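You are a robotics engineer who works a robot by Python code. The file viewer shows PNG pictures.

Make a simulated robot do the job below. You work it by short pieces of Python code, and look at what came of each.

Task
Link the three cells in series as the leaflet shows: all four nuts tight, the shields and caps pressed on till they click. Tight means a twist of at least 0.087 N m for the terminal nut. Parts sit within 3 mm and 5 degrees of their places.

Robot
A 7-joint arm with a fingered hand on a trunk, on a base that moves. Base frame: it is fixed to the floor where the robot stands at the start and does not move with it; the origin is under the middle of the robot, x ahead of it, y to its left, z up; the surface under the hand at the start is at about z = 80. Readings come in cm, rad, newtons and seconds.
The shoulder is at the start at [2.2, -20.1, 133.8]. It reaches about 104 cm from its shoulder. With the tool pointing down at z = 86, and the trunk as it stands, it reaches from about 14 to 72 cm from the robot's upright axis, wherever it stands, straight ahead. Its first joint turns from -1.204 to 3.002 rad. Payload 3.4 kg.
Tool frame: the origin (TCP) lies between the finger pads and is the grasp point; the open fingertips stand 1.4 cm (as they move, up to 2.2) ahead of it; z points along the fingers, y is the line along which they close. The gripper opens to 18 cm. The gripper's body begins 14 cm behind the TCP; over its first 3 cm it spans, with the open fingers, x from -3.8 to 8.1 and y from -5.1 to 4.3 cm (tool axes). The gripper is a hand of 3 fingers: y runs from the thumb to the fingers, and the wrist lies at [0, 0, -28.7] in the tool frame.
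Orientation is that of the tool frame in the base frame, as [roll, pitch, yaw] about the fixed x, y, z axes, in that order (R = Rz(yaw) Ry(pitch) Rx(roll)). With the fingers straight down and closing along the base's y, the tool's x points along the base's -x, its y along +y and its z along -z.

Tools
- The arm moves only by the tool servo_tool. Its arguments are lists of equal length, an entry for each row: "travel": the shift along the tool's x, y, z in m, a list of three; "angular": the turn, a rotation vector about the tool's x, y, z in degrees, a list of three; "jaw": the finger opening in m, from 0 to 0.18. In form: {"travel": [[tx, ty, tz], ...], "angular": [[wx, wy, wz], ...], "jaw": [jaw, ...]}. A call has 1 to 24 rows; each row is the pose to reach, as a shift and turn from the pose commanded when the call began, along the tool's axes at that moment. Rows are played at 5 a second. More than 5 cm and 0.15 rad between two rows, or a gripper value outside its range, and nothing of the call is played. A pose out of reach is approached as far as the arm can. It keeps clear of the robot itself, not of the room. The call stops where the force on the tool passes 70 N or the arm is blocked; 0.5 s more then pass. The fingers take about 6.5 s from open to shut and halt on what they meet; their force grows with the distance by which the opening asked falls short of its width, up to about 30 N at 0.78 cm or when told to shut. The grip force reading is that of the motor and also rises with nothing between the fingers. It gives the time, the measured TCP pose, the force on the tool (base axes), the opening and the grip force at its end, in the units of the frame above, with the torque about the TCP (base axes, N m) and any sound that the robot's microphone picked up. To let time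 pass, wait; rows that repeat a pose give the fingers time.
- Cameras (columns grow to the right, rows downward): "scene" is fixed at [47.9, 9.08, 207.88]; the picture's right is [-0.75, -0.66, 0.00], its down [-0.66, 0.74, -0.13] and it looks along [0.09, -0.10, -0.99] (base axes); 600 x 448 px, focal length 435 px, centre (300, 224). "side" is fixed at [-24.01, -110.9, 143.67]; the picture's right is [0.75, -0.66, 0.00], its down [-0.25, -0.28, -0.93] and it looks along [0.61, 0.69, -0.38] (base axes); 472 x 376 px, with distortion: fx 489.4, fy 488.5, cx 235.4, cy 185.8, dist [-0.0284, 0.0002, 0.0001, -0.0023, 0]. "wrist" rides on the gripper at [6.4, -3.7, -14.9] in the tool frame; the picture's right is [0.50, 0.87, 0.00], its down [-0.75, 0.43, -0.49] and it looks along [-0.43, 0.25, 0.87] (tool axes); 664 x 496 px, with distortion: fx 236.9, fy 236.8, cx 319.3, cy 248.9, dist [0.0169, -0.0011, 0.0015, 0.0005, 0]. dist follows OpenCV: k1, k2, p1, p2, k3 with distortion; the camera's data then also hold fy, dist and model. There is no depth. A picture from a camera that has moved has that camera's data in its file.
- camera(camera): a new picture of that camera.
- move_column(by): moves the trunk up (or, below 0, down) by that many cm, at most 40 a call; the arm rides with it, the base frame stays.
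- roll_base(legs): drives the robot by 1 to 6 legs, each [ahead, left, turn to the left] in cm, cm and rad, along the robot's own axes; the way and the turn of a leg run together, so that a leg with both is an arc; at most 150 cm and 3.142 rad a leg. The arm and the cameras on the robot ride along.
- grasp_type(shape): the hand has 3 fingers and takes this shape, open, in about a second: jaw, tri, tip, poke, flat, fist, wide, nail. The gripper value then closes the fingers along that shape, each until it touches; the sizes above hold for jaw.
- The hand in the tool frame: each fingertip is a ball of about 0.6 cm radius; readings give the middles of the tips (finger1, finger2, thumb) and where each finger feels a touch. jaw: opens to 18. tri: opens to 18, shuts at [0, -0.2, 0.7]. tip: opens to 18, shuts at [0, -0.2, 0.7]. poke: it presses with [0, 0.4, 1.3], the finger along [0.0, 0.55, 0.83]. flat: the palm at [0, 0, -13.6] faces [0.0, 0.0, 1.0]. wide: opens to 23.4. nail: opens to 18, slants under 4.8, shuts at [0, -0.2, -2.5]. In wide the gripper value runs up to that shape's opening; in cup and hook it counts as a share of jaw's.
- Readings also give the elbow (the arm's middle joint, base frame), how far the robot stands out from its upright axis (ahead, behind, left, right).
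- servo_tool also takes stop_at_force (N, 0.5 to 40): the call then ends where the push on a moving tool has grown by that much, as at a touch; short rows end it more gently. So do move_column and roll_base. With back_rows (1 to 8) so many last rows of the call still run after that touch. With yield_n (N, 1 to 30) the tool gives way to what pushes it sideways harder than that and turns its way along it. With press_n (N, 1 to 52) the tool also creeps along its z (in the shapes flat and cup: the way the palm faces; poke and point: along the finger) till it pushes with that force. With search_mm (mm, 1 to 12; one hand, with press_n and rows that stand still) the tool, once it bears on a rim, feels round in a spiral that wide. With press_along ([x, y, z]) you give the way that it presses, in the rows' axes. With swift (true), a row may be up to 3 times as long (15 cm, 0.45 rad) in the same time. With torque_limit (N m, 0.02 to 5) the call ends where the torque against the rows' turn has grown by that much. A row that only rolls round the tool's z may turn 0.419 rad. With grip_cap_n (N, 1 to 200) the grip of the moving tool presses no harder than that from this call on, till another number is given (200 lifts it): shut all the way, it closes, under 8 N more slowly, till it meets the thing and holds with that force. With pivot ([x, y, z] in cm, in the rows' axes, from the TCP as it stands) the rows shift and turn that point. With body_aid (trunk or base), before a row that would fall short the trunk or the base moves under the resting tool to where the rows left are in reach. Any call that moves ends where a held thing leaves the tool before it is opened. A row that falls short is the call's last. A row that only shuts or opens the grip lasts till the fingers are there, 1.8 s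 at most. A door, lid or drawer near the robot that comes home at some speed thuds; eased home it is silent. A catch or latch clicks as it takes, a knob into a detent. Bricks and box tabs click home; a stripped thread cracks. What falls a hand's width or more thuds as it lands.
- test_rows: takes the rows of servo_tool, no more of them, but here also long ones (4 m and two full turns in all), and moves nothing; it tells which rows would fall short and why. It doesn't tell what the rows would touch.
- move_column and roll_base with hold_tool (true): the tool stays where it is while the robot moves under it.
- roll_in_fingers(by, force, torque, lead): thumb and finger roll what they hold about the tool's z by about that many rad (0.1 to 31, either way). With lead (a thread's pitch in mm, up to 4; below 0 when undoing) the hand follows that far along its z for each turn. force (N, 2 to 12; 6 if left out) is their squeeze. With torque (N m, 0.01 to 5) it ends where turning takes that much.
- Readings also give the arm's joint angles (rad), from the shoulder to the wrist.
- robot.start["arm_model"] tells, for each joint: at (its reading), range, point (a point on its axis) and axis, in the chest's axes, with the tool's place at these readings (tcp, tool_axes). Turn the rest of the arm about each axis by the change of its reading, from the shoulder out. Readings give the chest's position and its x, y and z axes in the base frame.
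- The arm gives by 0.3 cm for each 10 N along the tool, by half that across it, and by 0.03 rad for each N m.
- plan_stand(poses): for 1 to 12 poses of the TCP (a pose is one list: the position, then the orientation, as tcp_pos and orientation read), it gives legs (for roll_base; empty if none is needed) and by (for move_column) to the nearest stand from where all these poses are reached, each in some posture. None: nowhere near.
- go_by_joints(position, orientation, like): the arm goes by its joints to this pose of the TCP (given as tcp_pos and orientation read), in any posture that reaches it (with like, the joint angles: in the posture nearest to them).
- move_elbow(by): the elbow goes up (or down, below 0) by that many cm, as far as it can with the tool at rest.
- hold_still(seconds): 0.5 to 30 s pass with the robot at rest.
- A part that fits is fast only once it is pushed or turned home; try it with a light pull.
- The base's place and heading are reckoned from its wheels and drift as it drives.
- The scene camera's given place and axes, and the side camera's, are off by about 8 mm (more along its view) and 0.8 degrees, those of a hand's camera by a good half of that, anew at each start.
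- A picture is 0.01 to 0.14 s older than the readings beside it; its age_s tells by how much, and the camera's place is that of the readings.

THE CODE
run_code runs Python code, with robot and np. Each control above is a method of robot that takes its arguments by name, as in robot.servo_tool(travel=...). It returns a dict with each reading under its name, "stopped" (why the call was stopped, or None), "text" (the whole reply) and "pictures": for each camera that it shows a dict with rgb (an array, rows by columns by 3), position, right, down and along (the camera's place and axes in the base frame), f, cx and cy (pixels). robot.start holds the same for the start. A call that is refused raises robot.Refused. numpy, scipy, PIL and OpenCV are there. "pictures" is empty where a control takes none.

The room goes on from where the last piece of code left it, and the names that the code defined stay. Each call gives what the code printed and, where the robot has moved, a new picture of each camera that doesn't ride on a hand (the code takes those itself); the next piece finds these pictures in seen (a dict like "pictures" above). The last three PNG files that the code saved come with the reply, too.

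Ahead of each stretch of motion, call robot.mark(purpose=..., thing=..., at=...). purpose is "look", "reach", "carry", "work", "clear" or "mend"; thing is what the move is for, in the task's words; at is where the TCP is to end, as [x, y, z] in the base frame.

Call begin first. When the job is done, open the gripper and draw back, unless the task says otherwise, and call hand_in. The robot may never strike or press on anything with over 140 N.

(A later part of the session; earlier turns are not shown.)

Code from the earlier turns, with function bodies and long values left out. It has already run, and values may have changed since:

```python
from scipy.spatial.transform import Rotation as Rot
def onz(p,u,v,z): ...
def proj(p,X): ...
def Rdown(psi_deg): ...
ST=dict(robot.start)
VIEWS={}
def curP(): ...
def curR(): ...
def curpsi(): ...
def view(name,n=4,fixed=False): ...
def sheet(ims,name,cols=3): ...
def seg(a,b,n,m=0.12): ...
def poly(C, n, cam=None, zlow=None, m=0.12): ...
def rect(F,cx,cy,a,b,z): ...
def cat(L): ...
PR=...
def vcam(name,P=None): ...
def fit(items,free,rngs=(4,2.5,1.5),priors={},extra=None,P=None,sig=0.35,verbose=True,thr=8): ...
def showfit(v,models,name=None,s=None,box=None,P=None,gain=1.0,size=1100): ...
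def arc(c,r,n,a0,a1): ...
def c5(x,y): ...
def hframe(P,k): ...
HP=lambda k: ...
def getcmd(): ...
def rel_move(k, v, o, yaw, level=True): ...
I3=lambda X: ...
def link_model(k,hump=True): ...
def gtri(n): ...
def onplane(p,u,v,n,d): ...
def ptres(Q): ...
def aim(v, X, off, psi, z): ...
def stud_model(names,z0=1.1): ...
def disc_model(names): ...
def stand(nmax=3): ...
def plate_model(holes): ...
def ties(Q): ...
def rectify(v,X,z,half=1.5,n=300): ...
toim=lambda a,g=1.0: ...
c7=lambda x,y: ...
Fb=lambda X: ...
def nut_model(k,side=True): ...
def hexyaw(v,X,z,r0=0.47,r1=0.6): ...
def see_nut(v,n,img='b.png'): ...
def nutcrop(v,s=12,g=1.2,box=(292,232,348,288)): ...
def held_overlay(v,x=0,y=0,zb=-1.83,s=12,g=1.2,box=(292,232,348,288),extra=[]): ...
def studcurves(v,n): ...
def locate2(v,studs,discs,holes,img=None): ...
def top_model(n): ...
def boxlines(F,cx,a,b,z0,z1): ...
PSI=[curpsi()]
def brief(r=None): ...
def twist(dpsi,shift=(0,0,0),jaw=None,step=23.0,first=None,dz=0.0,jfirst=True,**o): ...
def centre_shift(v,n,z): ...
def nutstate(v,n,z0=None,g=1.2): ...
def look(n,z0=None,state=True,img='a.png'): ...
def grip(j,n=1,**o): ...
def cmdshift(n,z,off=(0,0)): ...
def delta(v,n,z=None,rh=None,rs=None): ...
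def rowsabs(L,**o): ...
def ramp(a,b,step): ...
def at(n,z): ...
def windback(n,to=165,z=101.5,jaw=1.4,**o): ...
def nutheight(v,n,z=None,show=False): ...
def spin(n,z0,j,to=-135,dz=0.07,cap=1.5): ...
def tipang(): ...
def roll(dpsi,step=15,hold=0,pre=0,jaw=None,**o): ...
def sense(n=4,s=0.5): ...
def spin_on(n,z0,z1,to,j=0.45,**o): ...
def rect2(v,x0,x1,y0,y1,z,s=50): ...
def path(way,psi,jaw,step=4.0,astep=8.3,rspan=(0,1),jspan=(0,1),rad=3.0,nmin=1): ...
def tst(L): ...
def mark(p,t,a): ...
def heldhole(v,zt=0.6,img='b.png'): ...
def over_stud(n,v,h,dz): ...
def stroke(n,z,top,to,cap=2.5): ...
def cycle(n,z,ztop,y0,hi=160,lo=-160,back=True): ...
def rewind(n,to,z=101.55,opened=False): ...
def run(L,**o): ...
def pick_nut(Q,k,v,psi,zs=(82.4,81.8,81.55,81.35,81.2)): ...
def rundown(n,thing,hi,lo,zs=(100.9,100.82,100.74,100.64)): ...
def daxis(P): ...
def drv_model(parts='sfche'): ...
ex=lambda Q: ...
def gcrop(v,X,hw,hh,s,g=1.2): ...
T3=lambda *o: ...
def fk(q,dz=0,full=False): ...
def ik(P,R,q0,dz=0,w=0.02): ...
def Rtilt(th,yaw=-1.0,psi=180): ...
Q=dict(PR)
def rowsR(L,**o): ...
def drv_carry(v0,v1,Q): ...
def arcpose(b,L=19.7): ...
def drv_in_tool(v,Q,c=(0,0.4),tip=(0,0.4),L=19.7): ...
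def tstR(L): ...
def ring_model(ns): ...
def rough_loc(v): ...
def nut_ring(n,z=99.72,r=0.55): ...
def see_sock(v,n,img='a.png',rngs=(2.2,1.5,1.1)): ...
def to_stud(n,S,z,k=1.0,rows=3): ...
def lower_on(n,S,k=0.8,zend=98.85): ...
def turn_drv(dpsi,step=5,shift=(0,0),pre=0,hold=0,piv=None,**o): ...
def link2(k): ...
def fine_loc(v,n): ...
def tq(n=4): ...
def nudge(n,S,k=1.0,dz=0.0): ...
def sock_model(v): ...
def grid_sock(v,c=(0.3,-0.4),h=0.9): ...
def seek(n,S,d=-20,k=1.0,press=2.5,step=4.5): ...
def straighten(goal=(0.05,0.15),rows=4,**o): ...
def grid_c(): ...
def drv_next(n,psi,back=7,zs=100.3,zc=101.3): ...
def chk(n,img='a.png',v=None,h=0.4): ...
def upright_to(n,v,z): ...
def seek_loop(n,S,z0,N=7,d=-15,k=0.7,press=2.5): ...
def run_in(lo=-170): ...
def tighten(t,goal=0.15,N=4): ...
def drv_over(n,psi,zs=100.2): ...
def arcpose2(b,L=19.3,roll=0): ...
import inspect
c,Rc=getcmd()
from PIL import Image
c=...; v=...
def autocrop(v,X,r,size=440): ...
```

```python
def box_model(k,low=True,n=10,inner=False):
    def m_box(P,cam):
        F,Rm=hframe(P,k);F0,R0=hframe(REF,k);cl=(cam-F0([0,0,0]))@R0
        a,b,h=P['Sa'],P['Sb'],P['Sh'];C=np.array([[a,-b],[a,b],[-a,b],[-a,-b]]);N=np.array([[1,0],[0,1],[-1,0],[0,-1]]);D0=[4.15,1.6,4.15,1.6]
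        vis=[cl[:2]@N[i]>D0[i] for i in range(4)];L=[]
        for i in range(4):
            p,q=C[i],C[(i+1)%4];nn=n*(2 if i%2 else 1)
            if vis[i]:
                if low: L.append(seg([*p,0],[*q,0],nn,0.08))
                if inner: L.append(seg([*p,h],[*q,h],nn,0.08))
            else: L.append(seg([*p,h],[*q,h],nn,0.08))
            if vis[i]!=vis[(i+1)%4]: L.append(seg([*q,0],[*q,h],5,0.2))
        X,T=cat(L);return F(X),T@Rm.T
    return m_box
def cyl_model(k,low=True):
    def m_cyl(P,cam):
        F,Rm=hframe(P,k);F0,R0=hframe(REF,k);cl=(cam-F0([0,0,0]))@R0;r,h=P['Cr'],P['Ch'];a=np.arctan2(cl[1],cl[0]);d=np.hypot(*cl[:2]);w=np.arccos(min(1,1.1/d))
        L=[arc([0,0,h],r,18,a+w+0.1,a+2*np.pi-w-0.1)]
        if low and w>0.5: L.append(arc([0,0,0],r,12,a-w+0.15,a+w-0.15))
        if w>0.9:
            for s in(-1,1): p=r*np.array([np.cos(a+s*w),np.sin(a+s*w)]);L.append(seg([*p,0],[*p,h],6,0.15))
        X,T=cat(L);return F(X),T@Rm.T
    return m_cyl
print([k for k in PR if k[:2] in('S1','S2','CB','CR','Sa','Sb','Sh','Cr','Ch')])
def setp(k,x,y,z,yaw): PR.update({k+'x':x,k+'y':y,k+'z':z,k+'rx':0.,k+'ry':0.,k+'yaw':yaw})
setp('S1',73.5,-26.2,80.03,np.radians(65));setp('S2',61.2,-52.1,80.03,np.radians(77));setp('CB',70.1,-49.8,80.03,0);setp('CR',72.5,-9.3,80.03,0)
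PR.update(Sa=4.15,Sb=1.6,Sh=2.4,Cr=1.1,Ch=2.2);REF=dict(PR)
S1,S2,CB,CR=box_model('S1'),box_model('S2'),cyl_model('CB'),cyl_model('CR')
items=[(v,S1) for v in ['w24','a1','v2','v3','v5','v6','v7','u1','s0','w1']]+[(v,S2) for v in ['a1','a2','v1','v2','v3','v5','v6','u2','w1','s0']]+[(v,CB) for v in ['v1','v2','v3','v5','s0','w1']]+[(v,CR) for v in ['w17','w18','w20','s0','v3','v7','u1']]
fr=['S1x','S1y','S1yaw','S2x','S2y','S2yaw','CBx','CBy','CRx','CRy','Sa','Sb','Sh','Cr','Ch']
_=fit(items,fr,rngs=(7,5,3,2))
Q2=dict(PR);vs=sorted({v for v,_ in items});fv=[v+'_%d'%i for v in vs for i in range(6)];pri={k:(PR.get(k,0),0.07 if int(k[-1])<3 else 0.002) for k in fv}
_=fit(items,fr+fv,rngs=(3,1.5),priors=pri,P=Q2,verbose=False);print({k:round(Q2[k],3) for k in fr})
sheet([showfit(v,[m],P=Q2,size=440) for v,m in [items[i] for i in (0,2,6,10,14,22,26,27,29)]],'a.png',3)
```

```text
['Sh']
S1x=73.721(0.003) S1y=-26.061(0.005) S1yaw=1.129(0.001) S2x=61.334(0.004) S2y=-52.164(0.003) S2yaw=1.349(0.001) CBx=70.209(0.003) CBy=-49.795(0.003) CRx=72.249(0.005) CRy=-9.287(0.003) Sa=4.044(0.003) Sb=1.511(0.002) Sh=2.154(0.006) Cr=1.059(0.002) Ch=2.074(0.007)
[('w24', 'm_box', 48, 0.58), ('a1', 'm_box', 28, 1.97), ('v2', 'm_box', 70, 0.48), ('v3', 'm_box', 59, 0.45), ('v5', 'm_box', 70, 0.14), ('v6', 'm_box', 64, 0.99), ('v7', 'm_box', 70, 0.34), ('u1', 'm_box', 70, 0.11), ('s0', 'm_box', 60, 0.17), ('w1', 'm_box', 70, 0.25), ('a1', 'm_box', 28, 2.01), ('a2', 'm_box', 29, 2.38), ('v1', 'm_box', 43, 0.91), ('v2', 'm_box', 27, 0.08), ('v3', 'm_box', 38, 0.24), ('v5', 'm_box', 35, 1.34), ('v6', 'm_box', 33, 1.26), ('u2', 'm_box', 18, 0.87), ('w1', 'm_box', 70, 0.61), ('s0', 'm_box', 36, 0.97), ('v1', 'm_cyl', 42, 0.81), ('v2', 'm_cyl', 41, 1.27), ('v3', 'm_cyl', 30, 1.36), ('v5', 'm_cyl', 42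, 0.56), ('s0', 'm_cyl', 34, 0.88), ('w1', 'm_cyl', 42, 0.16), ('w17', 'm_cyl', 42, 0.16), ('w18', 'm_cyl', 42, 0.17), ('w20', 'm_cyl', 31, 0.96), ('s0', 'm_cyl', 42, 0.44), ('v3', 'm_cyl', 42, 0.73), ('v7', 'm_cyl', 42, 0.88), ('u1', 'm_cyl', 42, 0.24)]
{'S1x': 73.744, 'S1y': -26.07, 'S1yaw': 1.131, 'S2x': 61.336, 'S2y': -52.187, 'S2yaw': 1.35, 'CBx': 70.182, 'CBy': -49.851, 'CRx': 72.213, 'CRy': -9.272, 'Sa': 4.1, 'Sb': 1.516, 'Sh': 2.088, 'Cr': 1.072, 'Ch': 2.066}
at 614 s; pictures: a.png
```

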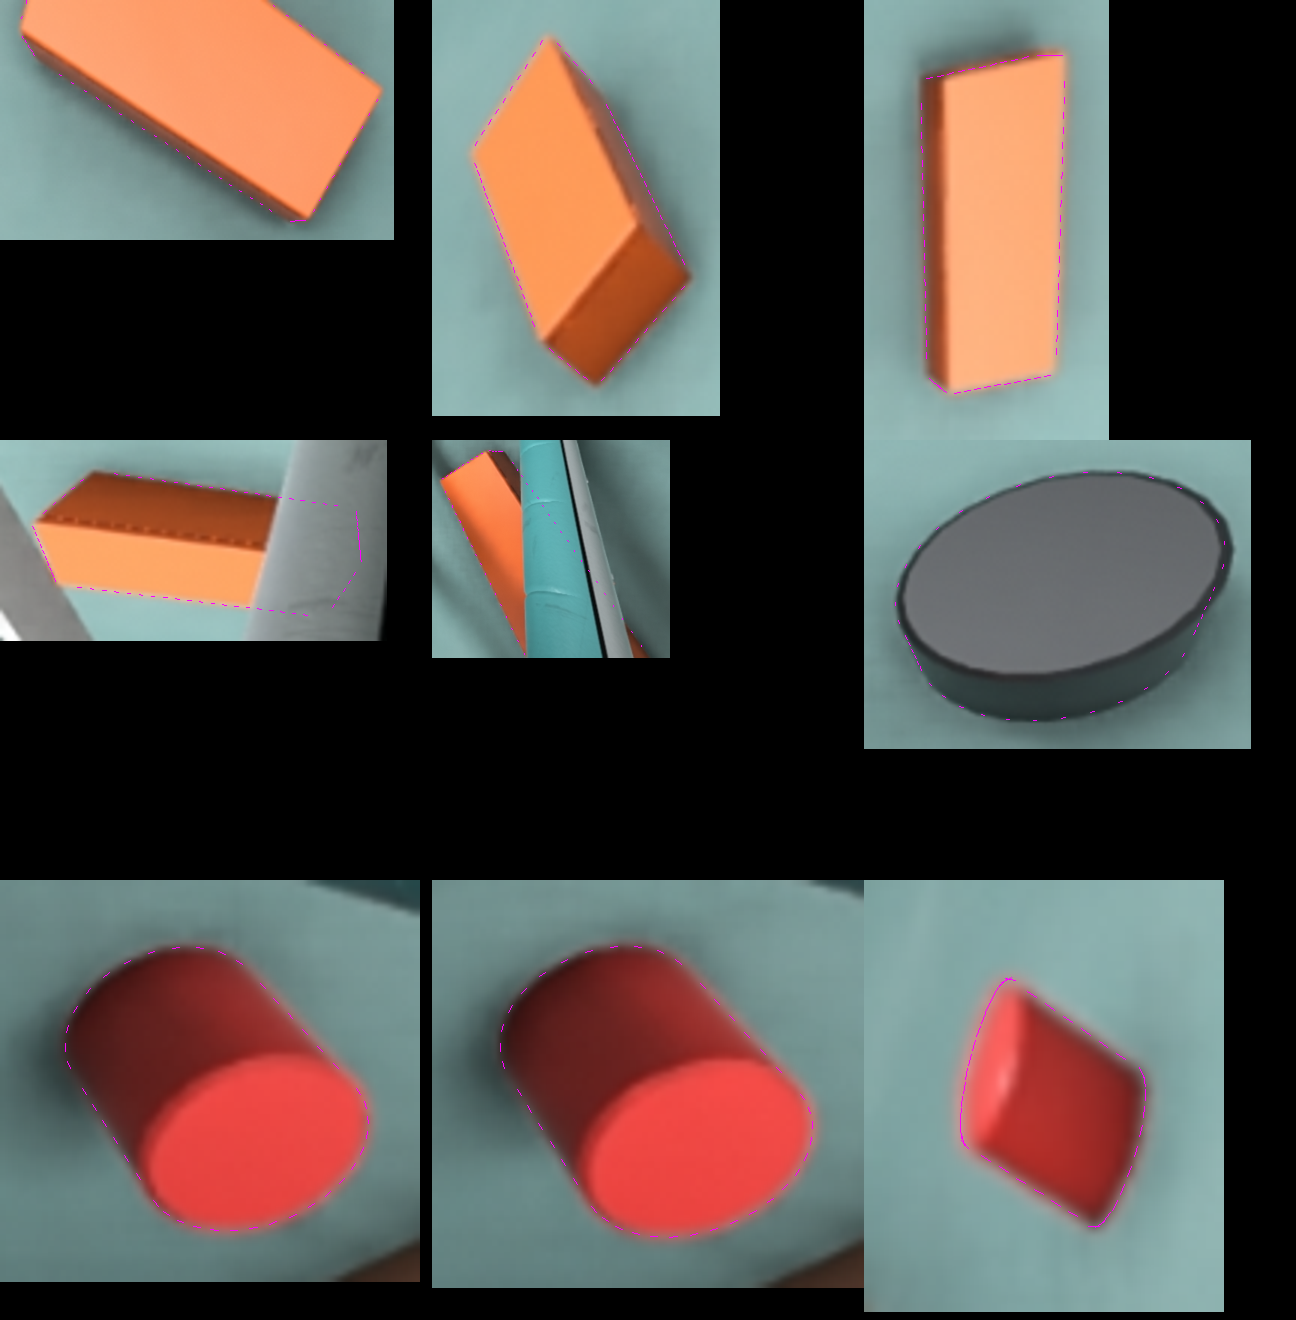

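```python
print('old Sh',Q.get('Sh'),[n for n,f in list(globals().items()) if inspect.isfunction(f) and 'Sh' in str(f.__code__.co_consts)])
for k in fr: PR[k]=Q2[k]
REF=dict(PR)
for v in ['v39','v40','v41','v42','w29','w36','w22','w23','w14','w15','w13']:
    print(v,np.round(vcam(v)['position'],1))
sheet([rect2(v,49,68,-9,10,98.3,s=34) for v in ['v39','v42','w29','w22']],'a.png',2)
sc=VIEWS['s0']['scene']['rgb'];Image.fromarray(sc.astype(np.uint8)).crop((90,150,220,300)).resize((1040,1200),Image.BICUBIC).save('b.png')
```

```text
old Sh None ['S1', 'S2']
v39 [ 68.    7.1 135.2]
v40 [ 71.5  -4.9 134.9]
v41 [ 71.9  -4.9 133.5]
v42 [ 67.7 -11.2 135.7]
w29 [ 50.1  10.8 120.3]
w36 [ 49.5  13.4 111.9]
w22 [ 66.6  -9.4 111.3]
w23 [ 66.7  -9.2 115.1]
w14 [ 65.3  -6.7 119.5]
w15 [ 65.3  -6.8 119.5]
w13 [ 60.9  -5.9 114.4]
at 614 s; pictures: a.png, b.png
```

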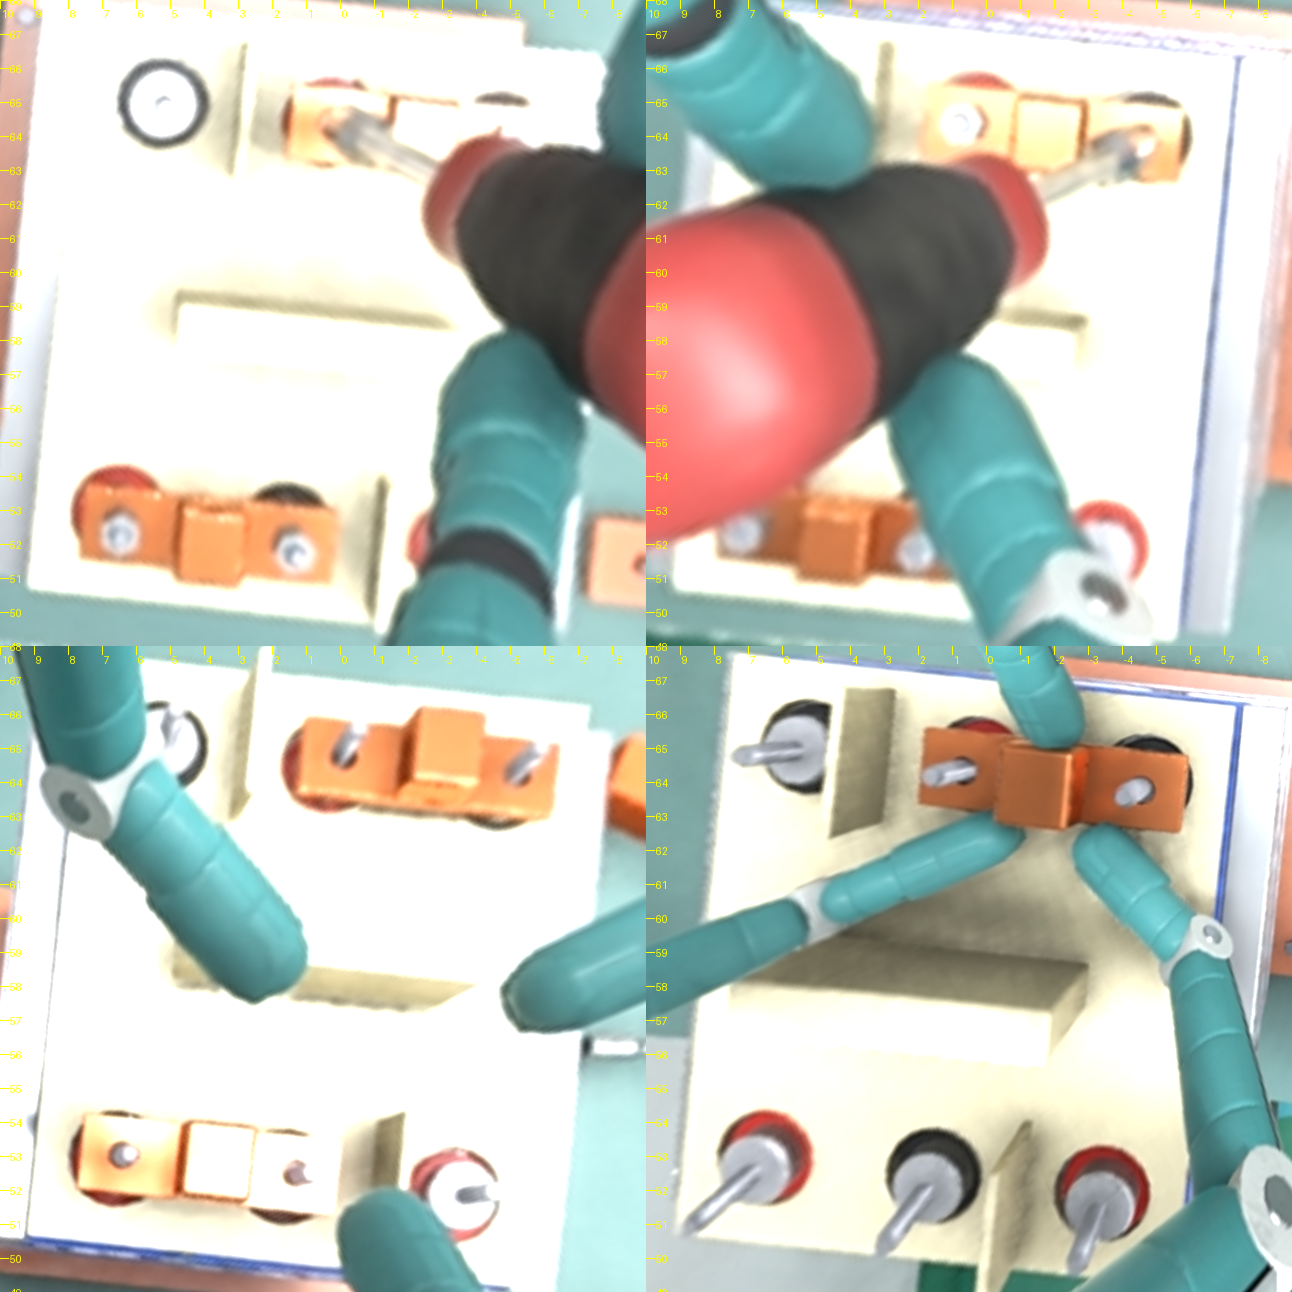

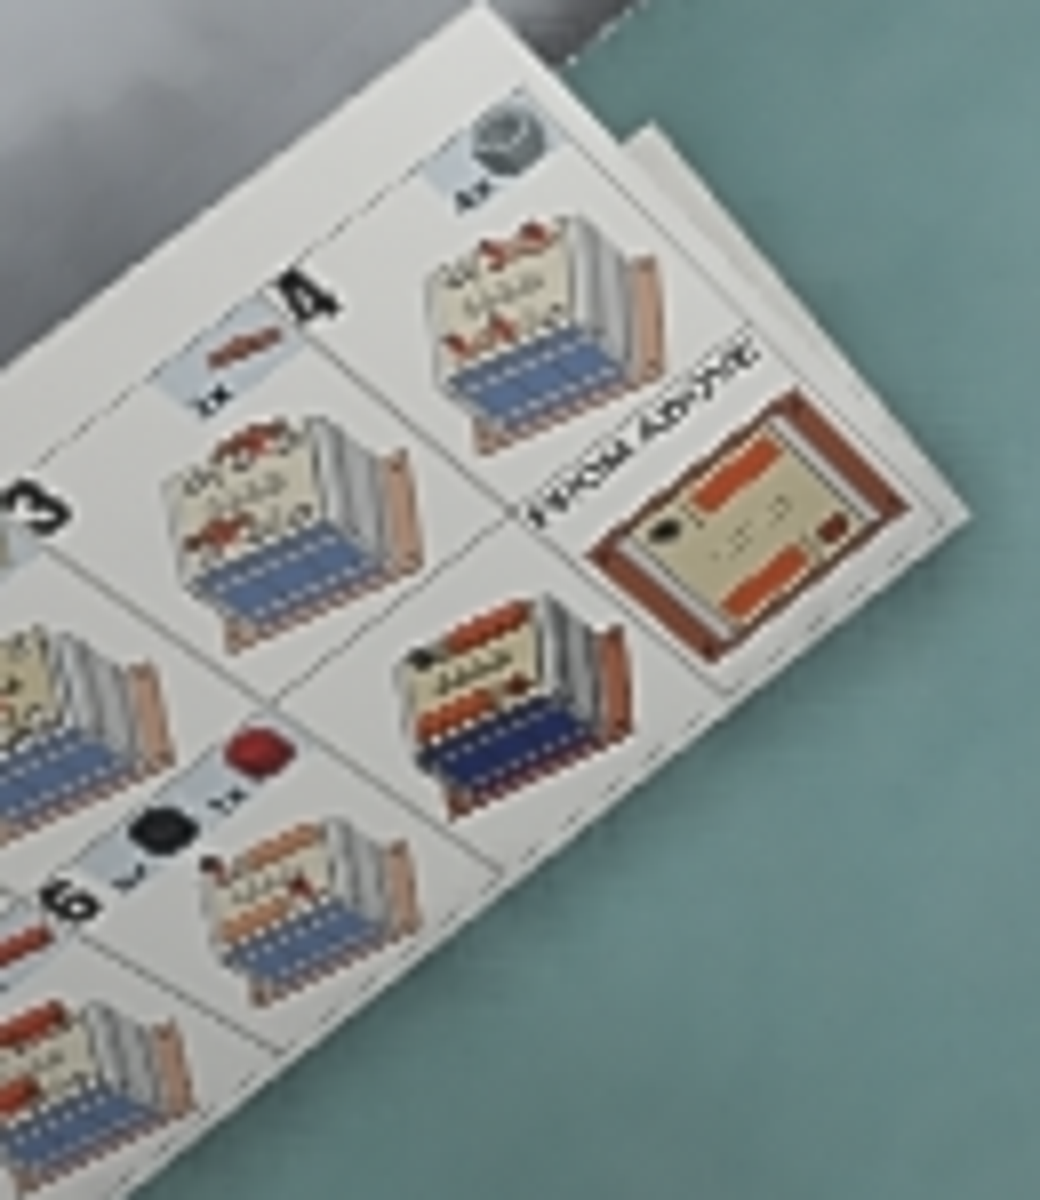

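```python
from scipy.spatial.transform import Slerp
def bargrip(k,psi,z,off=0.71):
    return np.array([PR[k+'x'],PR[k+'y'],z])+Rdown(psi).apply([0,off,0])
c,Rc=getcmd();ps=np.degrees(PR['S2yaw'])-180;G=bargrip('S2',ps,86.0);print(G,ps)
sl=Slerp([0,1],Rot.concatenate([Rc,Rdown(ps)]));print(np.degrees((Rdown(ps)*Rc.inv()).magnitude()))
L=[(c+[0.12,0,0.8],Rc,4.9),(c+[0.2,-0.2,2.4],Rc,5.2),(c+[0.2,-0.6,4.0],sl(0.03),5.5)]
n=14;p0=L[-1][0]
for i in range(1,n+1):
    t=i/n;a=0.03+0.97*min(1,i/(n-0.5))
    B=(1-t)**3*p0+3*(1-t)**2*t*(p0+[0,-2,3.5])+3*(1-t)*t*t*(G+[0,0.5,3])+t**3*G
    L.append((B,sl(a),min(6.0,5.5+0.3*i)))
tstR(L)
q=np.array(ST['joint angles'])
for p,R_,j in L: q,e=ik(p,R_,q);print(np.round(p,1),np.round(q,2),round(e,2))
```

```text
[ 62.029 -52.342  86.   ] -102.64738999309502
98.62601735095663
17 every row is in reach
fingertips at the last pose, as now bent (base frame): [[64.0, -50.0, 85.3], [62.9, -55.0, 85.3], [59.1, -51.6, 85.3]]
[ 61.  -41.5  83.4] [ 0.38  1.24 -0.55  0.9   2.41 -1.64  1.22] 0.0
[ 61.1 -41.7  85. ] [ 0.38  1.28 -0.55  0.93  2.44 -1.64  1.24] 0.0
[ 61.1 -42.1  86.6] [ 0.39  1.31 -0.54  0.97  2.42 -1.65  1.24] 0.0
[ 61.1 -42.6  87.3] [ 0.43  1.32 -0.55  1.    2.34 -1.67  1.19] 0.0
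[ 61.1 -43.2  87.8] [ 0.47  1.32 -0.55  1.04  2.26 -1.69  1.14] 0.0
[ 61.2 -44.   88.2] [ 0.5   1.33 -0.55  1.08  2.18 -1.71  1.09] 0.0
[ 61.3 -44.9  88.5] [ 0.53  1.34 -0.56  1.11  2.1  -1.72  1.03] 0.0
[ 61.3 -45.8  88.7] [ 0.55  1.35 -0.56  1.16  2.03 -1.72  0.97] 0.0
[ 61.4 -46.8  88.8] [ 0.55  1.36 -0.57  1.21  1.97 -1.71  0.91] 0.0
[ 61.5 -47.8  88.7] [ 0.55  1.38 -0.58  1.26  1.91 -1.68  0.84] 0.0
[ 61.7 -48.7  88.6] [ 0.54  1.41 -0.59  1.32  1.86 -1.65  0.78] 0.0
[ 61.7 -49.6  88.4] [ 0.52  1.44 -0.6   1.39  1.81 -1.59  0.72] 0.0
[ 61.8 -50.4  88. ] [ 0.49  1.47 -0.61  1.46  1.76 -1.53  0.67] 0.0
[ 61.9 -51.1  87.6] [ 0.46  1.52 -0.64  1.54  1.72 -1.45  0.62] 0.0
[ 62.  -51.7  87.2] [ 0.43  1.56 -0.67  1.62  1.67 -1.35  0.59] 0.0
[ 62.  -52.1  86.6] [ 0.4   1.61 -0.7   1.7   1.61 -1.25  0.57] 0.0
[ 62.  -52.3  86. ] [ 0.38  1.63 -0.73  1.74  1.57 -1.19  0.56] 0.0
at 614 s; pictures: scene, side
```

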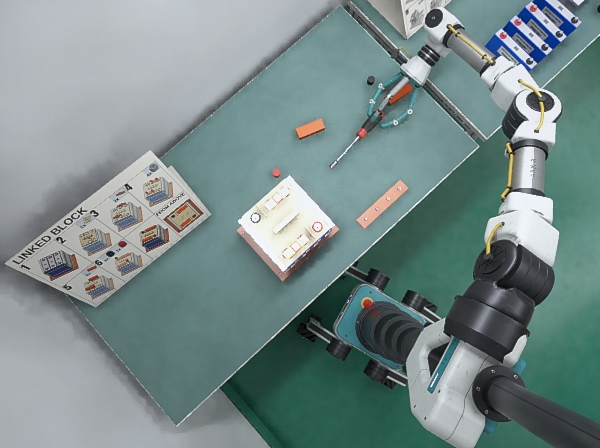

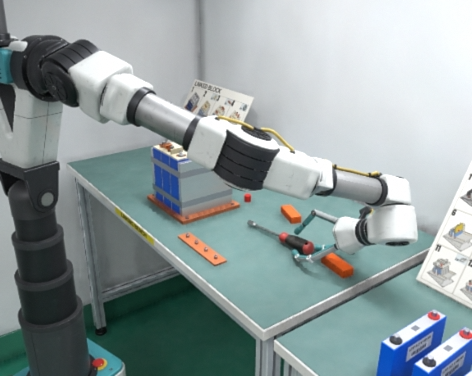

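```python
for p,R_,j in L: print(np.round(p+R_.apply([0,0,-28.7]),1),np.round(p+R_.apply([7.5,-4.3,-15]),1),[np.round(p+R_.apply([6.8*np.cos(a),6.8*np.sin(a),-6]),1).tolist() for a in np.radians([30,150])])
```

```text
[ 60.6 -66.3  97.7] [ 68.6 -52.7  94.2] [[66.5, -48.7, 83.1], [54.8, -48.0, 83.8]]
[ 60.6 -66.5  99.3] [ 68.7 -52.9  95.8] [[66.6, -48.9, 84.7], [54.8, -48.2, 85.4]]
[ 61.3 -66.5 101.6] [ 68.8 -52.7  97.8] [[66.9, -49.0, 86.6], [55.1, -48.9, 87.1]]
[ 62.7 -66.  103.8] [ 69.2 -51.8  99.5] [[67.5, -49.0, 88.0], [55.7, -49.9, 87.9]]
[ 63.9 -65.4 105.9] [ 69.3 -50.9 101. ] [[68.0, -48.9, 89.3], [56.4, -51.0, 88.6]]
[ 65.  -64.7 107.8] [ 69.3 -50.  102.3] [[68.5, -48.9, 90.4], [57.2, -52.1, 89.3]]
[ 65.8 -63.9 109.6] [ 69.1 -49.3 103.3] [[68.8, -49.0, 91.4], [58.0, -53.2, 89.9]]
[ 66.5 -63.  111.1] [ 68.7 -48.6 104.1] [[69.1, -49.0, 92.2], [58.8, -54.3, 90.5]]
[ 66.9 -62.  112.5] [ 68.2 -47.9 104.7] [[69.2, -49.0, 92.8], [59.5, -55.4, 90.9]]
[ 67.  -61.  113.6] [ 67.4 -47.3 105. ] [[69.3, -49.0, 93.3], [60.3, -56.4, 91.4]]
[ 66.9 -59.9 114.5] [ 66.6 -46.7 105.1] [[69.2, -48.9, 93.6], [61.1, -57.2, 91.7]]
[ 66.6 -58.6 115.2] [ 65.5 -46.2 104.9] [[69.0, -48.8, 93.8], [61.8, -57.9, 92.0]]
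[ 66.  -57.3 115.6] [ 64.4 -45.7 104.5] [[68.7, -48.6, 93.7], [62.4, -58.5, 92.2]]
[ 65.1 -56.  115.7] [ 63.1 -45.2 103.8] [[68.2, -48.4, 93.5], [63.0, -58.8, 92.3]]
[ 64.  -54.5 115.6] [ 61.7 -44.7 103. ] [[67.7, -48.0, 93.2], [63.5, -59.0, 92.4]]
[ 62.7 -53.  115.3] [ 60.2 -44.2 101.9] [[67.0, -47.5, 92.6], [63.9, -58.9, 92.4]]
[ 62.  -52.3 114.7] [ 59.5 -44.1 101. ] [[66.6, -47.3, 92.0], [64.1, -58.8, 92.0]]
at 614 s; pictures: none, as the robot has not moved
```

```python
zt=Rc.apply([0,0,1]);ax=np.cross([0,0,-1],zt);sw=ax/np.linalg.norm(ax)*np.arccos(-zt[2]);R0=Rot.from_rotvec(-sw)*Rc;yv=R0.as_matrix()[:,1];p0s=np.degrees(np.arctan2(-yv[0],yv[1]));p0s-=360*(p0s>0);print(sw,p0s)
sl=lambda a:Rot.from_rotvec(sw*(1-a))*Rdown(p0s+(ps-p0s)*a)
L=[(c+[0.12,0,0.8],Rc,4.9),(c+[0.2,-0.2,2.4],Rc,5.2),(c+[0.2,-0.6,4.0],sl(0.03),5.5)]
for i in range(1,n+1):
    t=i/n;a=0.03+0.97*min(1,i/(n-0.5))
    B=(1-t)**3*p0+3*(1-t)**2*t*(p0+[0,-2,3.5])+3*(1-t)*t*t*(G+[0,0.5,3])+t**3*G
    L.append((B,sl(a),min(5.8,5.5+0.3*i)))
if tstR(L):
    mark('clear','nut driver',L[2][0]);r=rowsR(L[:3])
    if not r['stopped'] and not any(ST.get('touch') or []):
        mark('reach','shield',G-[0,0,3.8]);r=rowsR(L[3:]);PSI[0]=curpsi()
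        view('s1');Q3=dict(PR);fit([('s1',S2)],['S2x','S2y','S2yaw','S2z'],rngs=(5,3,1.5),P=Q3);print([round(PR[k],3) for k in ['S2x','S2y','S2yaw','S2z']],ST['joint angles'])
        showfit('s1',[S2],'a.png',P=Q3,box=(0,0,664,496),s=2)
```

```text
[ 1.047 -0.018  0.   ] -184.9747023493352
17 every row is in reach
fingertips at the last pose, as now bent (base frame): [[64.0, -50.0, 85.3], [62.9, -55.0, 85.3], [59.1, -51.6, 85.3]]
t 615.4 pos [61.01, -41.8, 86.59] psi 175.5 F [-0.6, 0.8, 0.3]  T [-0.02, -0.02, -0.04] w 5.48 g 0.1 tips [[2.91, 1.67, 0.72], [-2.88, 1.71, 0.71], [0.01, -3.35, 0.7]] touch None q7 1.236  []
t 619.3 pos [62.1, -52.4, 85.99] psi -102.9 F [-0.1, -0.6, 0.5]  T [0.0, 0.0, -0.01] w 5.82 g 0.0 tips [[2.96, 1.79, 0.71], [-2.95, 1.79, 0.69], [0.03, -3.48, 0.75]] touch None q7 0.576  []
S2x=61.455(0.008) S2y=-52.495(0.014) S2yaw=1.342(0.003) S2z=79.377(0.036)
[('s1', 'm_box', 68, 0.35)]
[61.336, -52.187, 1.35, 80.03] [0.169, 1.667, -0.546, 1.761, 1.592, -1.161, 0.576]
at 619 s; pictures: scene, side, a.png
```

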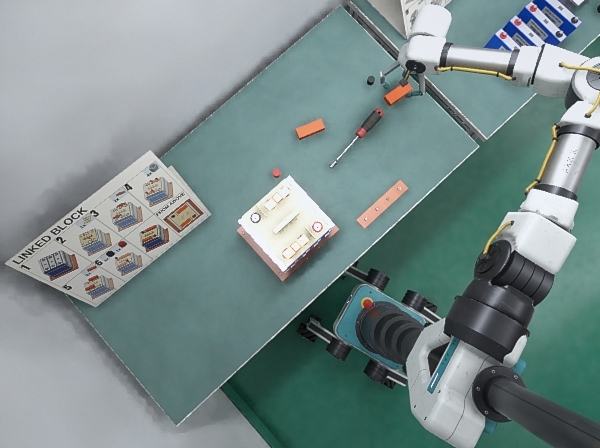

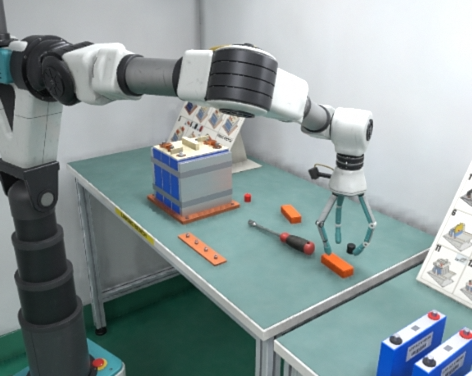

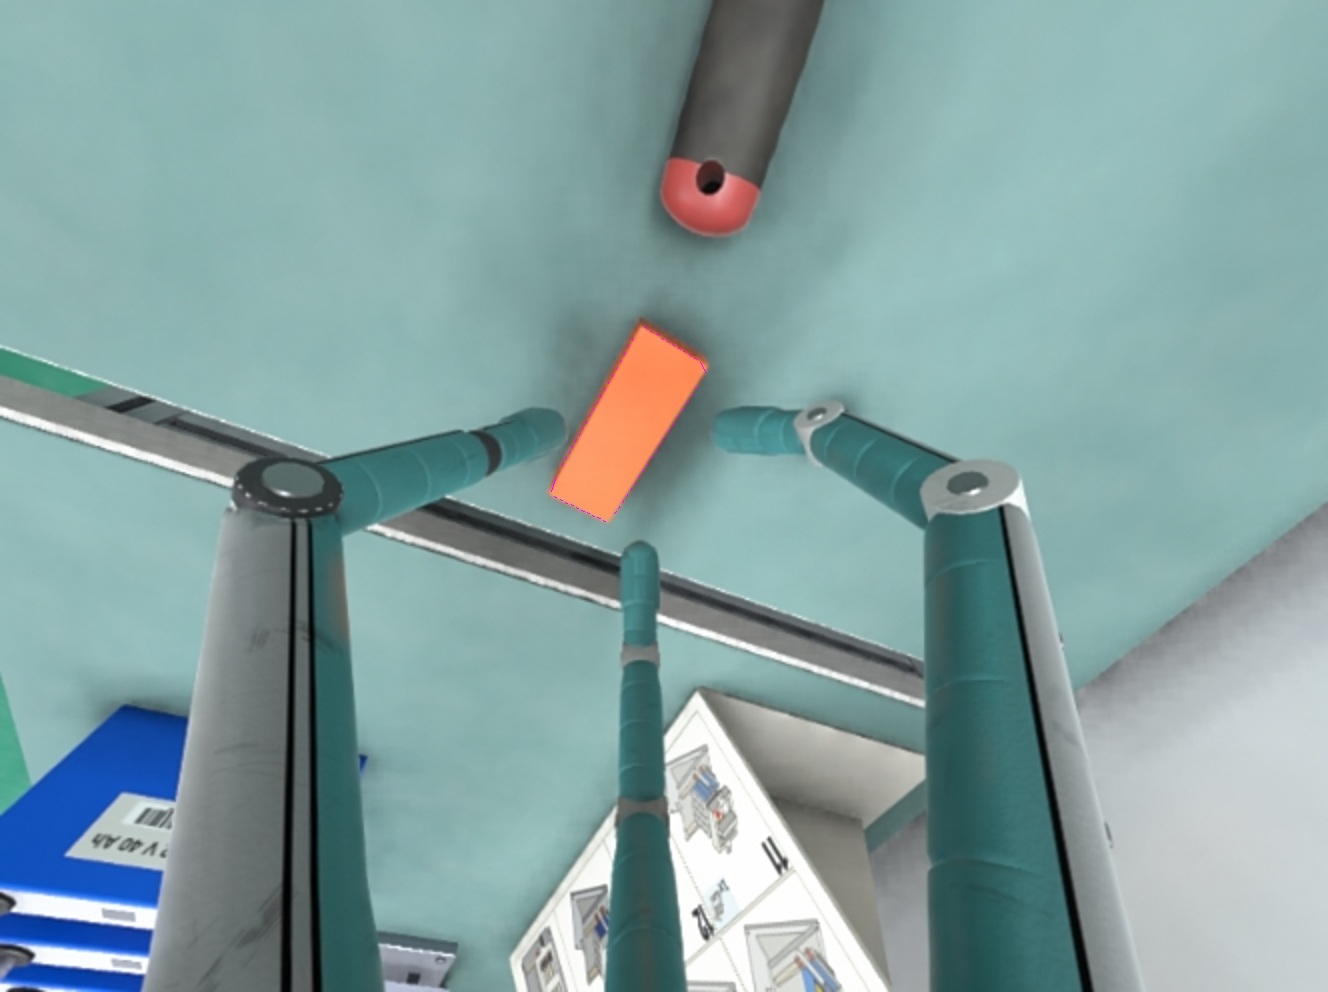

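```python
Q3=dict(PR);fit([('s1',S2)],['S2x','S2y','S2yaw','Sa','Sb'],rngs=(5,3,1.5),P=Q3)
showfit('s1',[S2],'a.png',P=Q3,size=1100)
```

```text
S2x=61.389(0.005) S2y=-52.251(0.007) S2yaw=1.348(0.002) Sa=3.974(0.007) Sb=1.422(0.005)
[('s1', 'm_box', 67, 0.06)]
at 619 s; pictures: a.png
```

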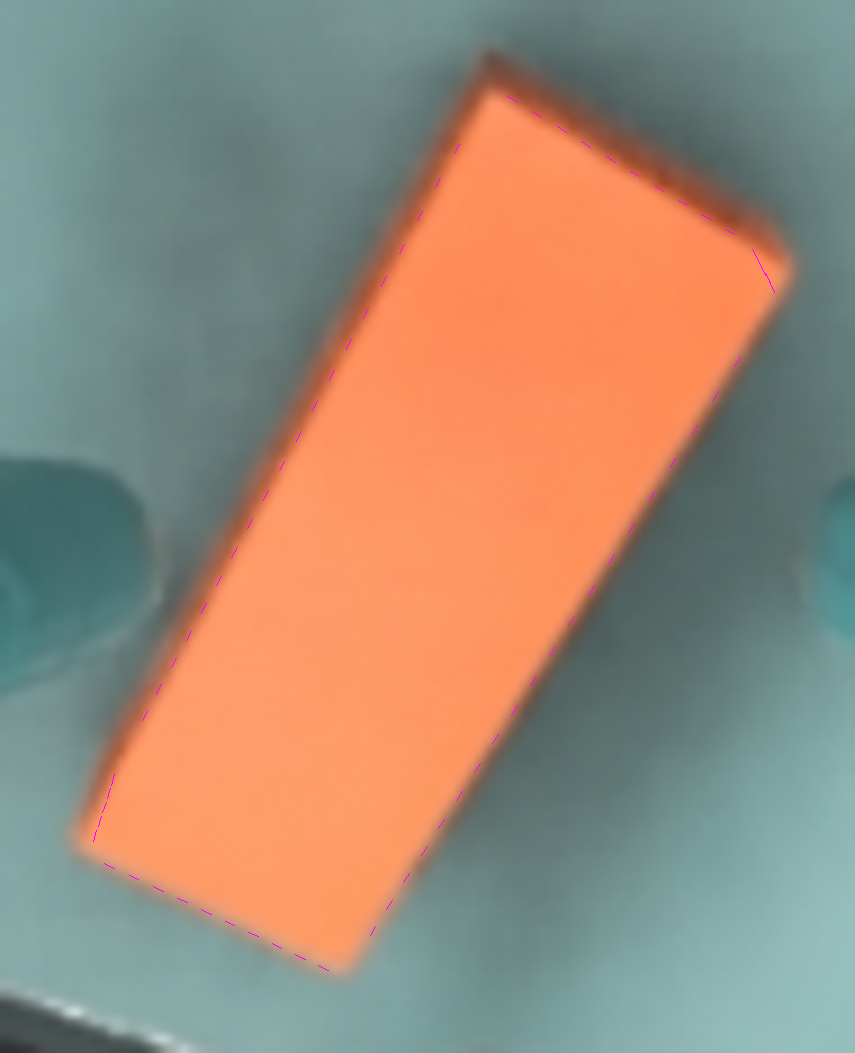

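```python
src=inspect.getsource(fit).replace("e,n,ok=findedges(p,X,T,rng,thr)","e,n,ok=findedges(dict(p,rgb=m.img(p['rgb'])) if hasattr(m,'img') else p,X,T,rng,thr)")
exec(src)
def RG(a): a=a.astype(np.float32);return np.repeat(((a[...,0]-a[...,1])*0.6)[...,None],3,2)
def chroma(m): m.img=RG;return m
def top_model(k,n=10):
    def m_top(P,cam):
        F,Rm=hframe(P,k);X,T=cat(poly(rect(I3,0,0,P['Sta'],P['Stb'],P['Sh']),n*2,m=0.08));return F(X),T@Rm.T
    return m_top
S1c,S2c=chroma(box_model('S1')),chroma(box_model('S2'));S1t,S2t=top_model('S1'),top_model('S2');PR.update(Sta=4.02,Stb=1.46)
Q3=dict(PR);fit([('s1',S2c),('s1',S2t)],['S2x','S2y','S2yaw','Sa','Sb','Sta','Stb'],rngs=(3,2,1.5),P=Q3)
for k in['S2x','S2y','S2yaw']: PR[k]=Q3[k]
ps=np.degrees(PR['S2yaw'])-180;G=bargrip('S2',ps,82.1);print(G,ps)
if np.linalg.norm(G[:2]-curP()[:2])<0.3:
    mark('reach','shield',G);run(path([G],ps,5.2,step=1.6))
    grip(0,1,grip_cap_n=6)
    view('s2');Q4=dict(PR);fit([('s2',S2c),('s2',S2t)],['S2x','S2y','S2yaw','Sa','Sb','Sta','Stb'],rngs=(4,2,1.5),P=Q4)
    showfit('s2',[S2c,S2t],'a.png',P=Q4,box=(240,160,400,320),s=7)
```

```text
S2x=61.344(0.004) S2y=-52.105(0.004) S2yaw=1.349(0.002) Sa=4.116(0.007) Sb=1.515(0.005) Sta=4.106(0.005) Stb=1.512(0.005)
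[('s1', 'm_box', 69, 0.15), ('s1', 'm_top', 80, 0.09)]
[ 62.037 -52.261  82.1  ] -102.68325556631028
t 620.5 pos [62.1, -52.33, 82.15] psi -102.8 F [-0.1, -0.3, 0.6]  T [0.0, 0.0, 0.02] w 5.27 g 0.2 tips [[2.75, 1.54, 0.7], [-2.81, 1.54, 0.78], [0.0, -3.17, 0.73]] touch None q7 0.588  []
t 623.8 pos [62.1, -52.3, 82.14] psi -102.8 F [-0.4, -0.2, 0.1] [0.1, -0.03, 0.27] T [0.0, -0.02, 0.0] w 3.52 g 5.8 tips [[1.36, 0.69, 0.46], [0.06, 0.75, 0.58], [0.02, -3.27, 0.72]] touch [None, [-0.09, 0.35, 0.6], [0.04, -2.87, 0.64]] q7 0.588  []
S2x=59.002(0.016) S2y=-57.691(0.009) S2yaw=1.530(0.009) Sa=10.225(0.000) Sb=78.264(0.000) Sta=10.111(0.010) Stb=1.363(0.012)
[('s2', 'm_box', 0, None), ('s2', 'm_top', 3, 0.0)]
at 624 s; pictures: scene, side, a.png
```

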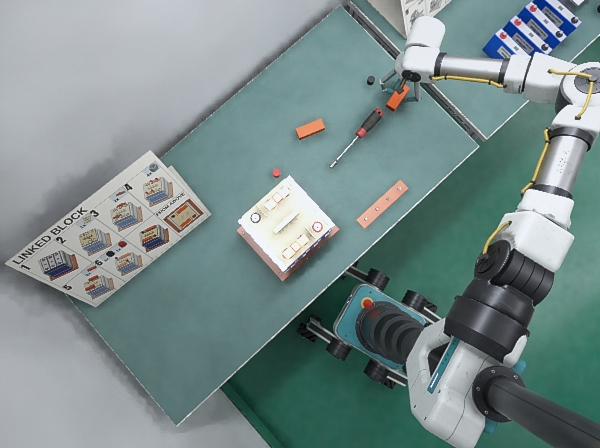

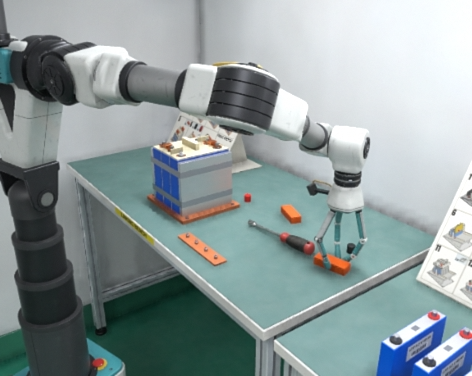

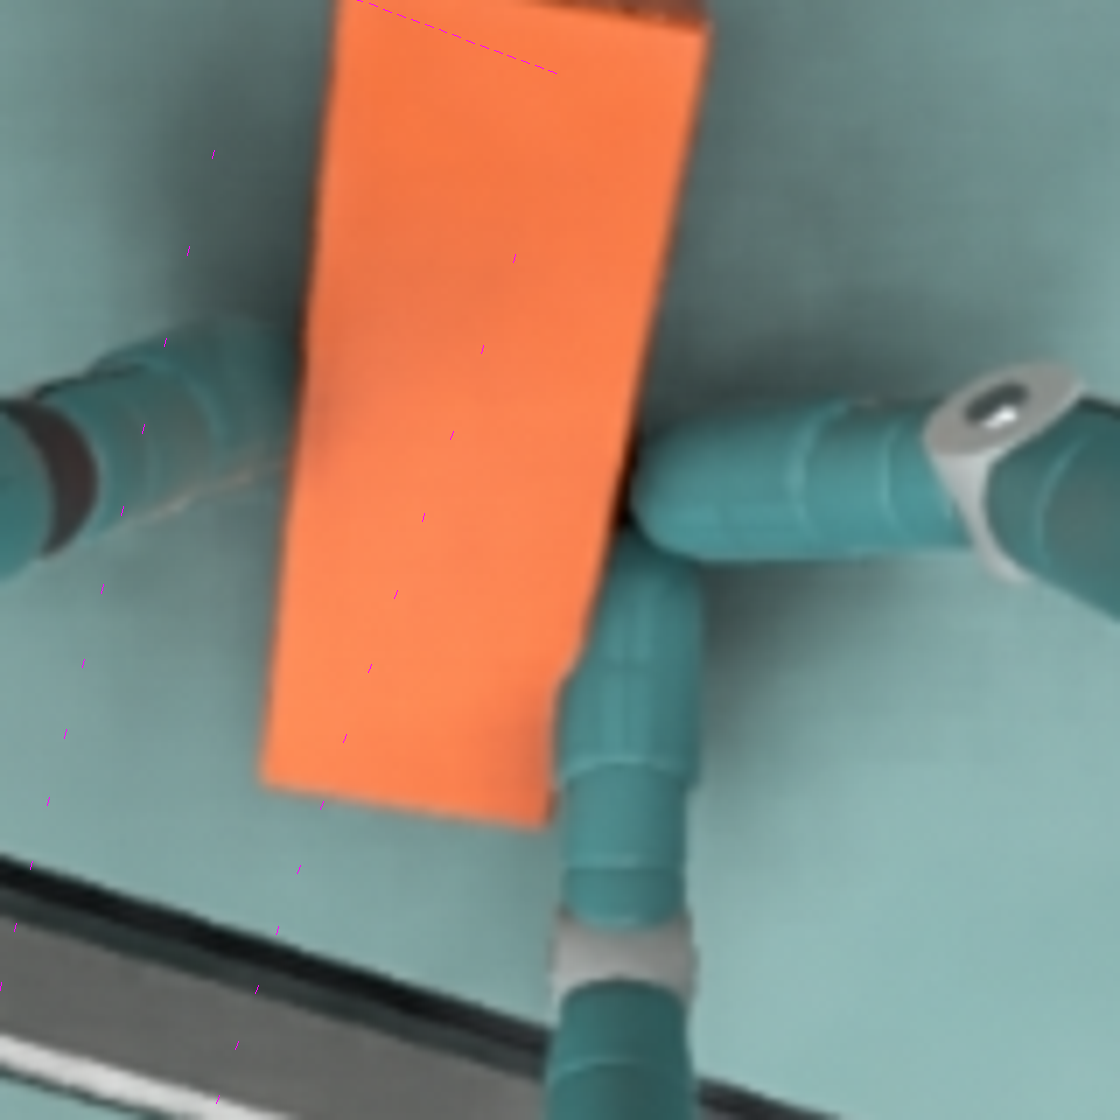

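```python
import linecache,re
ks=[k for k in linecache.cache if k.startswith('<')];print(len(ks),ks[:5])
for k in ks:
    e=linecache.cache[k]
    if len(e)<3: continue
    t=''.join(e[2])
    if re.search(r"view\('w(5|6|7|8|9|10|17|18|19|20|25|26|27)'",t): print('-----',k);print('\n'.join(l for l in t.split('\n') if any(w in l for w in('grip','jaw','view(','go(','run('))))
for v in ['w8','w9','w10','w11','w17','w18','w19','w20','w22','w25','w26','w27','w28']: print(v,VIEWS[v]['tips'].tolist())
Q4=dict(PR);c=vcam('s2');pts=np.array([onz(c,u,w,82.12) for u,w in[(277,271.5),(318,278),(341,164)]]);print(pts)
Q4.update(S2x=(pts[0,0]+pts[2,0])/2,S2y=(pts[0,1]+pts[2,1])/2,S2yaw=np.arctan2(*(pts[2]-pts[1])[1::-1]));REF.update({k:Q4[k] for k in HP('S2')})
fit([('s2',S2c),('s2',S2t)],['S2x','S2y','S2yaw','Sa','Sb','Sta','Stb'],rngs=(4,2,1.5),P=Q4)
showfit('s2',[S2c,S2t],'a.png',P=Q4,box=(200,70,440,320),s=4)
```

```text
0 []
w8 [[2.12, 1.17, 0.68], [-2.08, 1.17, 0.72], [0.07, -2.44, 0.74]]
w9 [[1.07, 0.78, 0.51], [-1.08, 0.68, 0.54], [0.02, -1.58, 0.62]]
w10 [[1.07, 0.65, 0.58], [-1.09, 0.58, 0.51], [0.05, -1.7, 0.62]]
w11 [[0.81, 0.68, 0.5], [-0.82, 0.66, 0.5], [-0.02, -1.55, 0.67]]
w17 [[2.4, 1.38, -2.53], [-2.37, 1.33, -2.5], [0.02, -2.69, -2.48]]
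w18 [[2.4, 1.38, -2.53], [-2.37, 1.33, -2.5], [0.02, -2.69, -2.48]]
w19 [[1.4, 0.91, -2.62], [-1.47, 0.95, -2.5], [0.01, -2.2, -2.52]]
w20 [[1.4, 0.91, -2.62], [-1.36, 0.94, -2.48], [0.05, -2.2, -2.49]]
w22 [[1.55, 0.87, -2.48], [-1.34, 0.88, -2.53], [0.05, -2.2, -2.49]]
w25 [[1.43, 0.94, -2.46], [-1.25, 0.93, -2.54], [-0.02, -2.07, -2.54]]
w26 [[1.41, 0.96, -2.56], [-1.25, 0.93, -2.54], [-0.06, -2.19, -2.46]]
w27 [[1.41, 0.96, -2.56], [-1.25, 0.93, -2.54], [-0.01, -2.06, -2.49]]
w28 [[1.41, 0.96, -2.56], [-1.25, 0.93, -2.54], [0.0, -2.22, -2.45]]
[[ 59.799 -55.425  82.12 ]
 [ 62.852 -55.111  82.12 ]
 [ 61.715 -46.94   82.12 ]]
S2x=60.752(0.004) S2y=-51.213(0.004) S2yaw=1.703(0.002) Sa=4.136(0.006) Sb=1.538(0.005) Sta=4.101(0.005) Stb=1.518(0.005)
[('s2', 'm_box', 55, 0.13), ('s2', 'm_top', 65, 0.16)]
at 624 s; pictures: a.png
```

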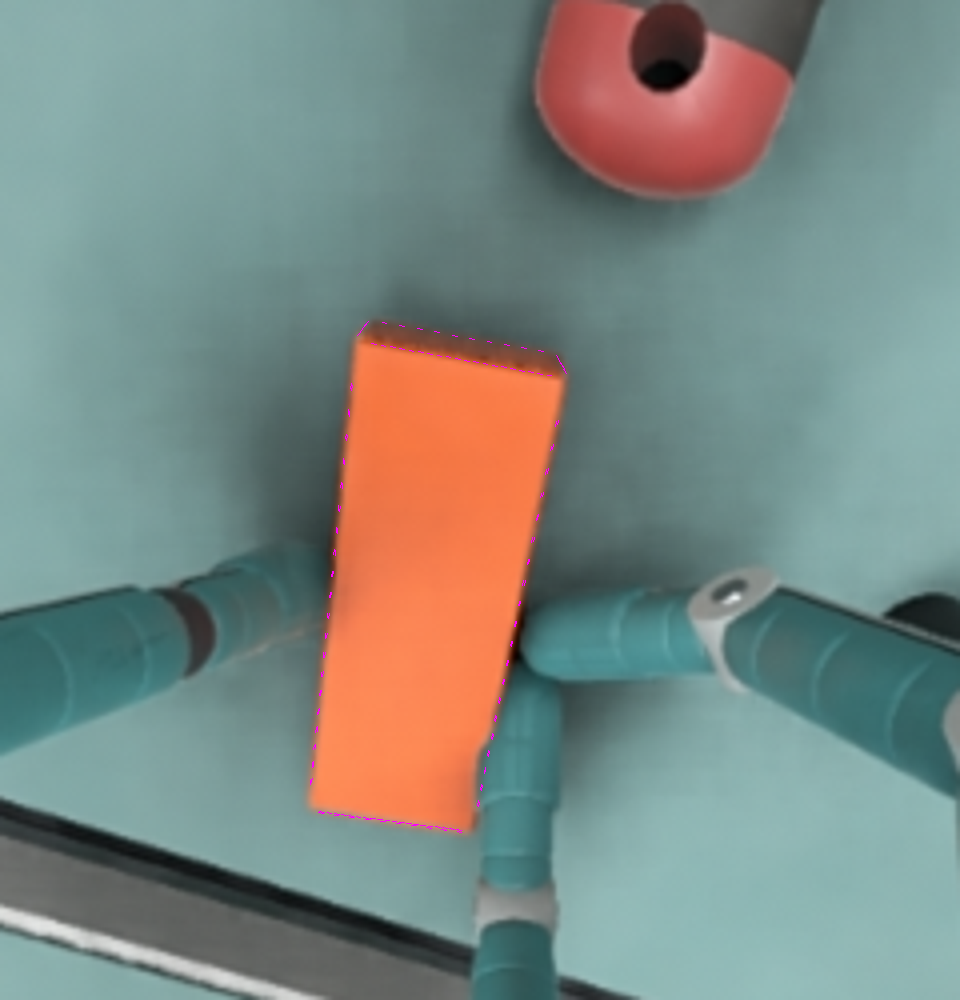

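```python
for k in['S2x','S2y','S2yaw']: PR[k]=Q4[k]
PR.update(Sa=4.12,Sb=1.525,Sta=4.105,Stb=1.515);REF=dict(PR)
def clear_box(k,p,psi,j):
    F,Rm=hframe(PR,k);r=j/2+0.6;T=np.array(p)+Rdown(psi).apply([[r*.866,r*.5,.72],[-r*.866,r*.5,.72],[0,-r,.72]]);l=(T-F([0,0,0]))@Rm
    return np.round(np.linalg.norm(np.maximum(np.abs(l[:,:2])-[PR['Sa'],PR['Sb']],0),axis=1)-0.6,2)
c,Rc=getcmd();p0s=curpsi();ps=np.degrees(PR['S2yaw'])-180;G=bargrip('S2',ps,82.1,off=0.66)
L=[(c,p0s,6.0)]+[(c+(G-c)*t,p0s+(ps-p0s)*t,j) for t,j in[(0.3,6.0),(0.68,6.0),(1,5.6)]]
for l in L: print(np.round(l[0],2),round(l[1],1),clear_box('S2',*l))
mark('mend','shield',G);r=grip(6.0,1)
view('s3');Q4=dict(PR);fit([('s3',S2c),('s3',S2t)],['S2x','S2y','S2yaw'],rngs=(6,4,2,1.5),P=Q4)
```

```text
[ 62.02 -52.24  82.12] -102.8 [1.77 0.04 0.13]
[ 61.84 -51.9   82.11] -96.7 [ 1.37 -0.13  0.38]
[ 61.6  -51.48  82.11] -88.9 [0.83 0.12 0.64]
[ 61.41 -51.13  82.1 ] -82.4 [0.24 0.24 0.61]
t 624.8 pos [62.1, -52.32, 82.16] psi -102.8 F [-0.6, 0.0, 0.0] [0.02, -0.02, 0.26] T [-0.01, -0.02, 0.03] w 6.05 g 0.1 tips [[3.11, 1.81, 0.71], [-3.19, 1.92, 0.69], [0.08, -3.55, 0.69]] touch None q7 0.588  []
S2x=61.214(0.004) S2y=-51.600(0.007) S2yaw=1.345(0.002)
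[('s3', 'm_box', 38, 0.15), ('s3', 'm_top', 44, 0.1)]
at 625 s; pictures: scene, side
```

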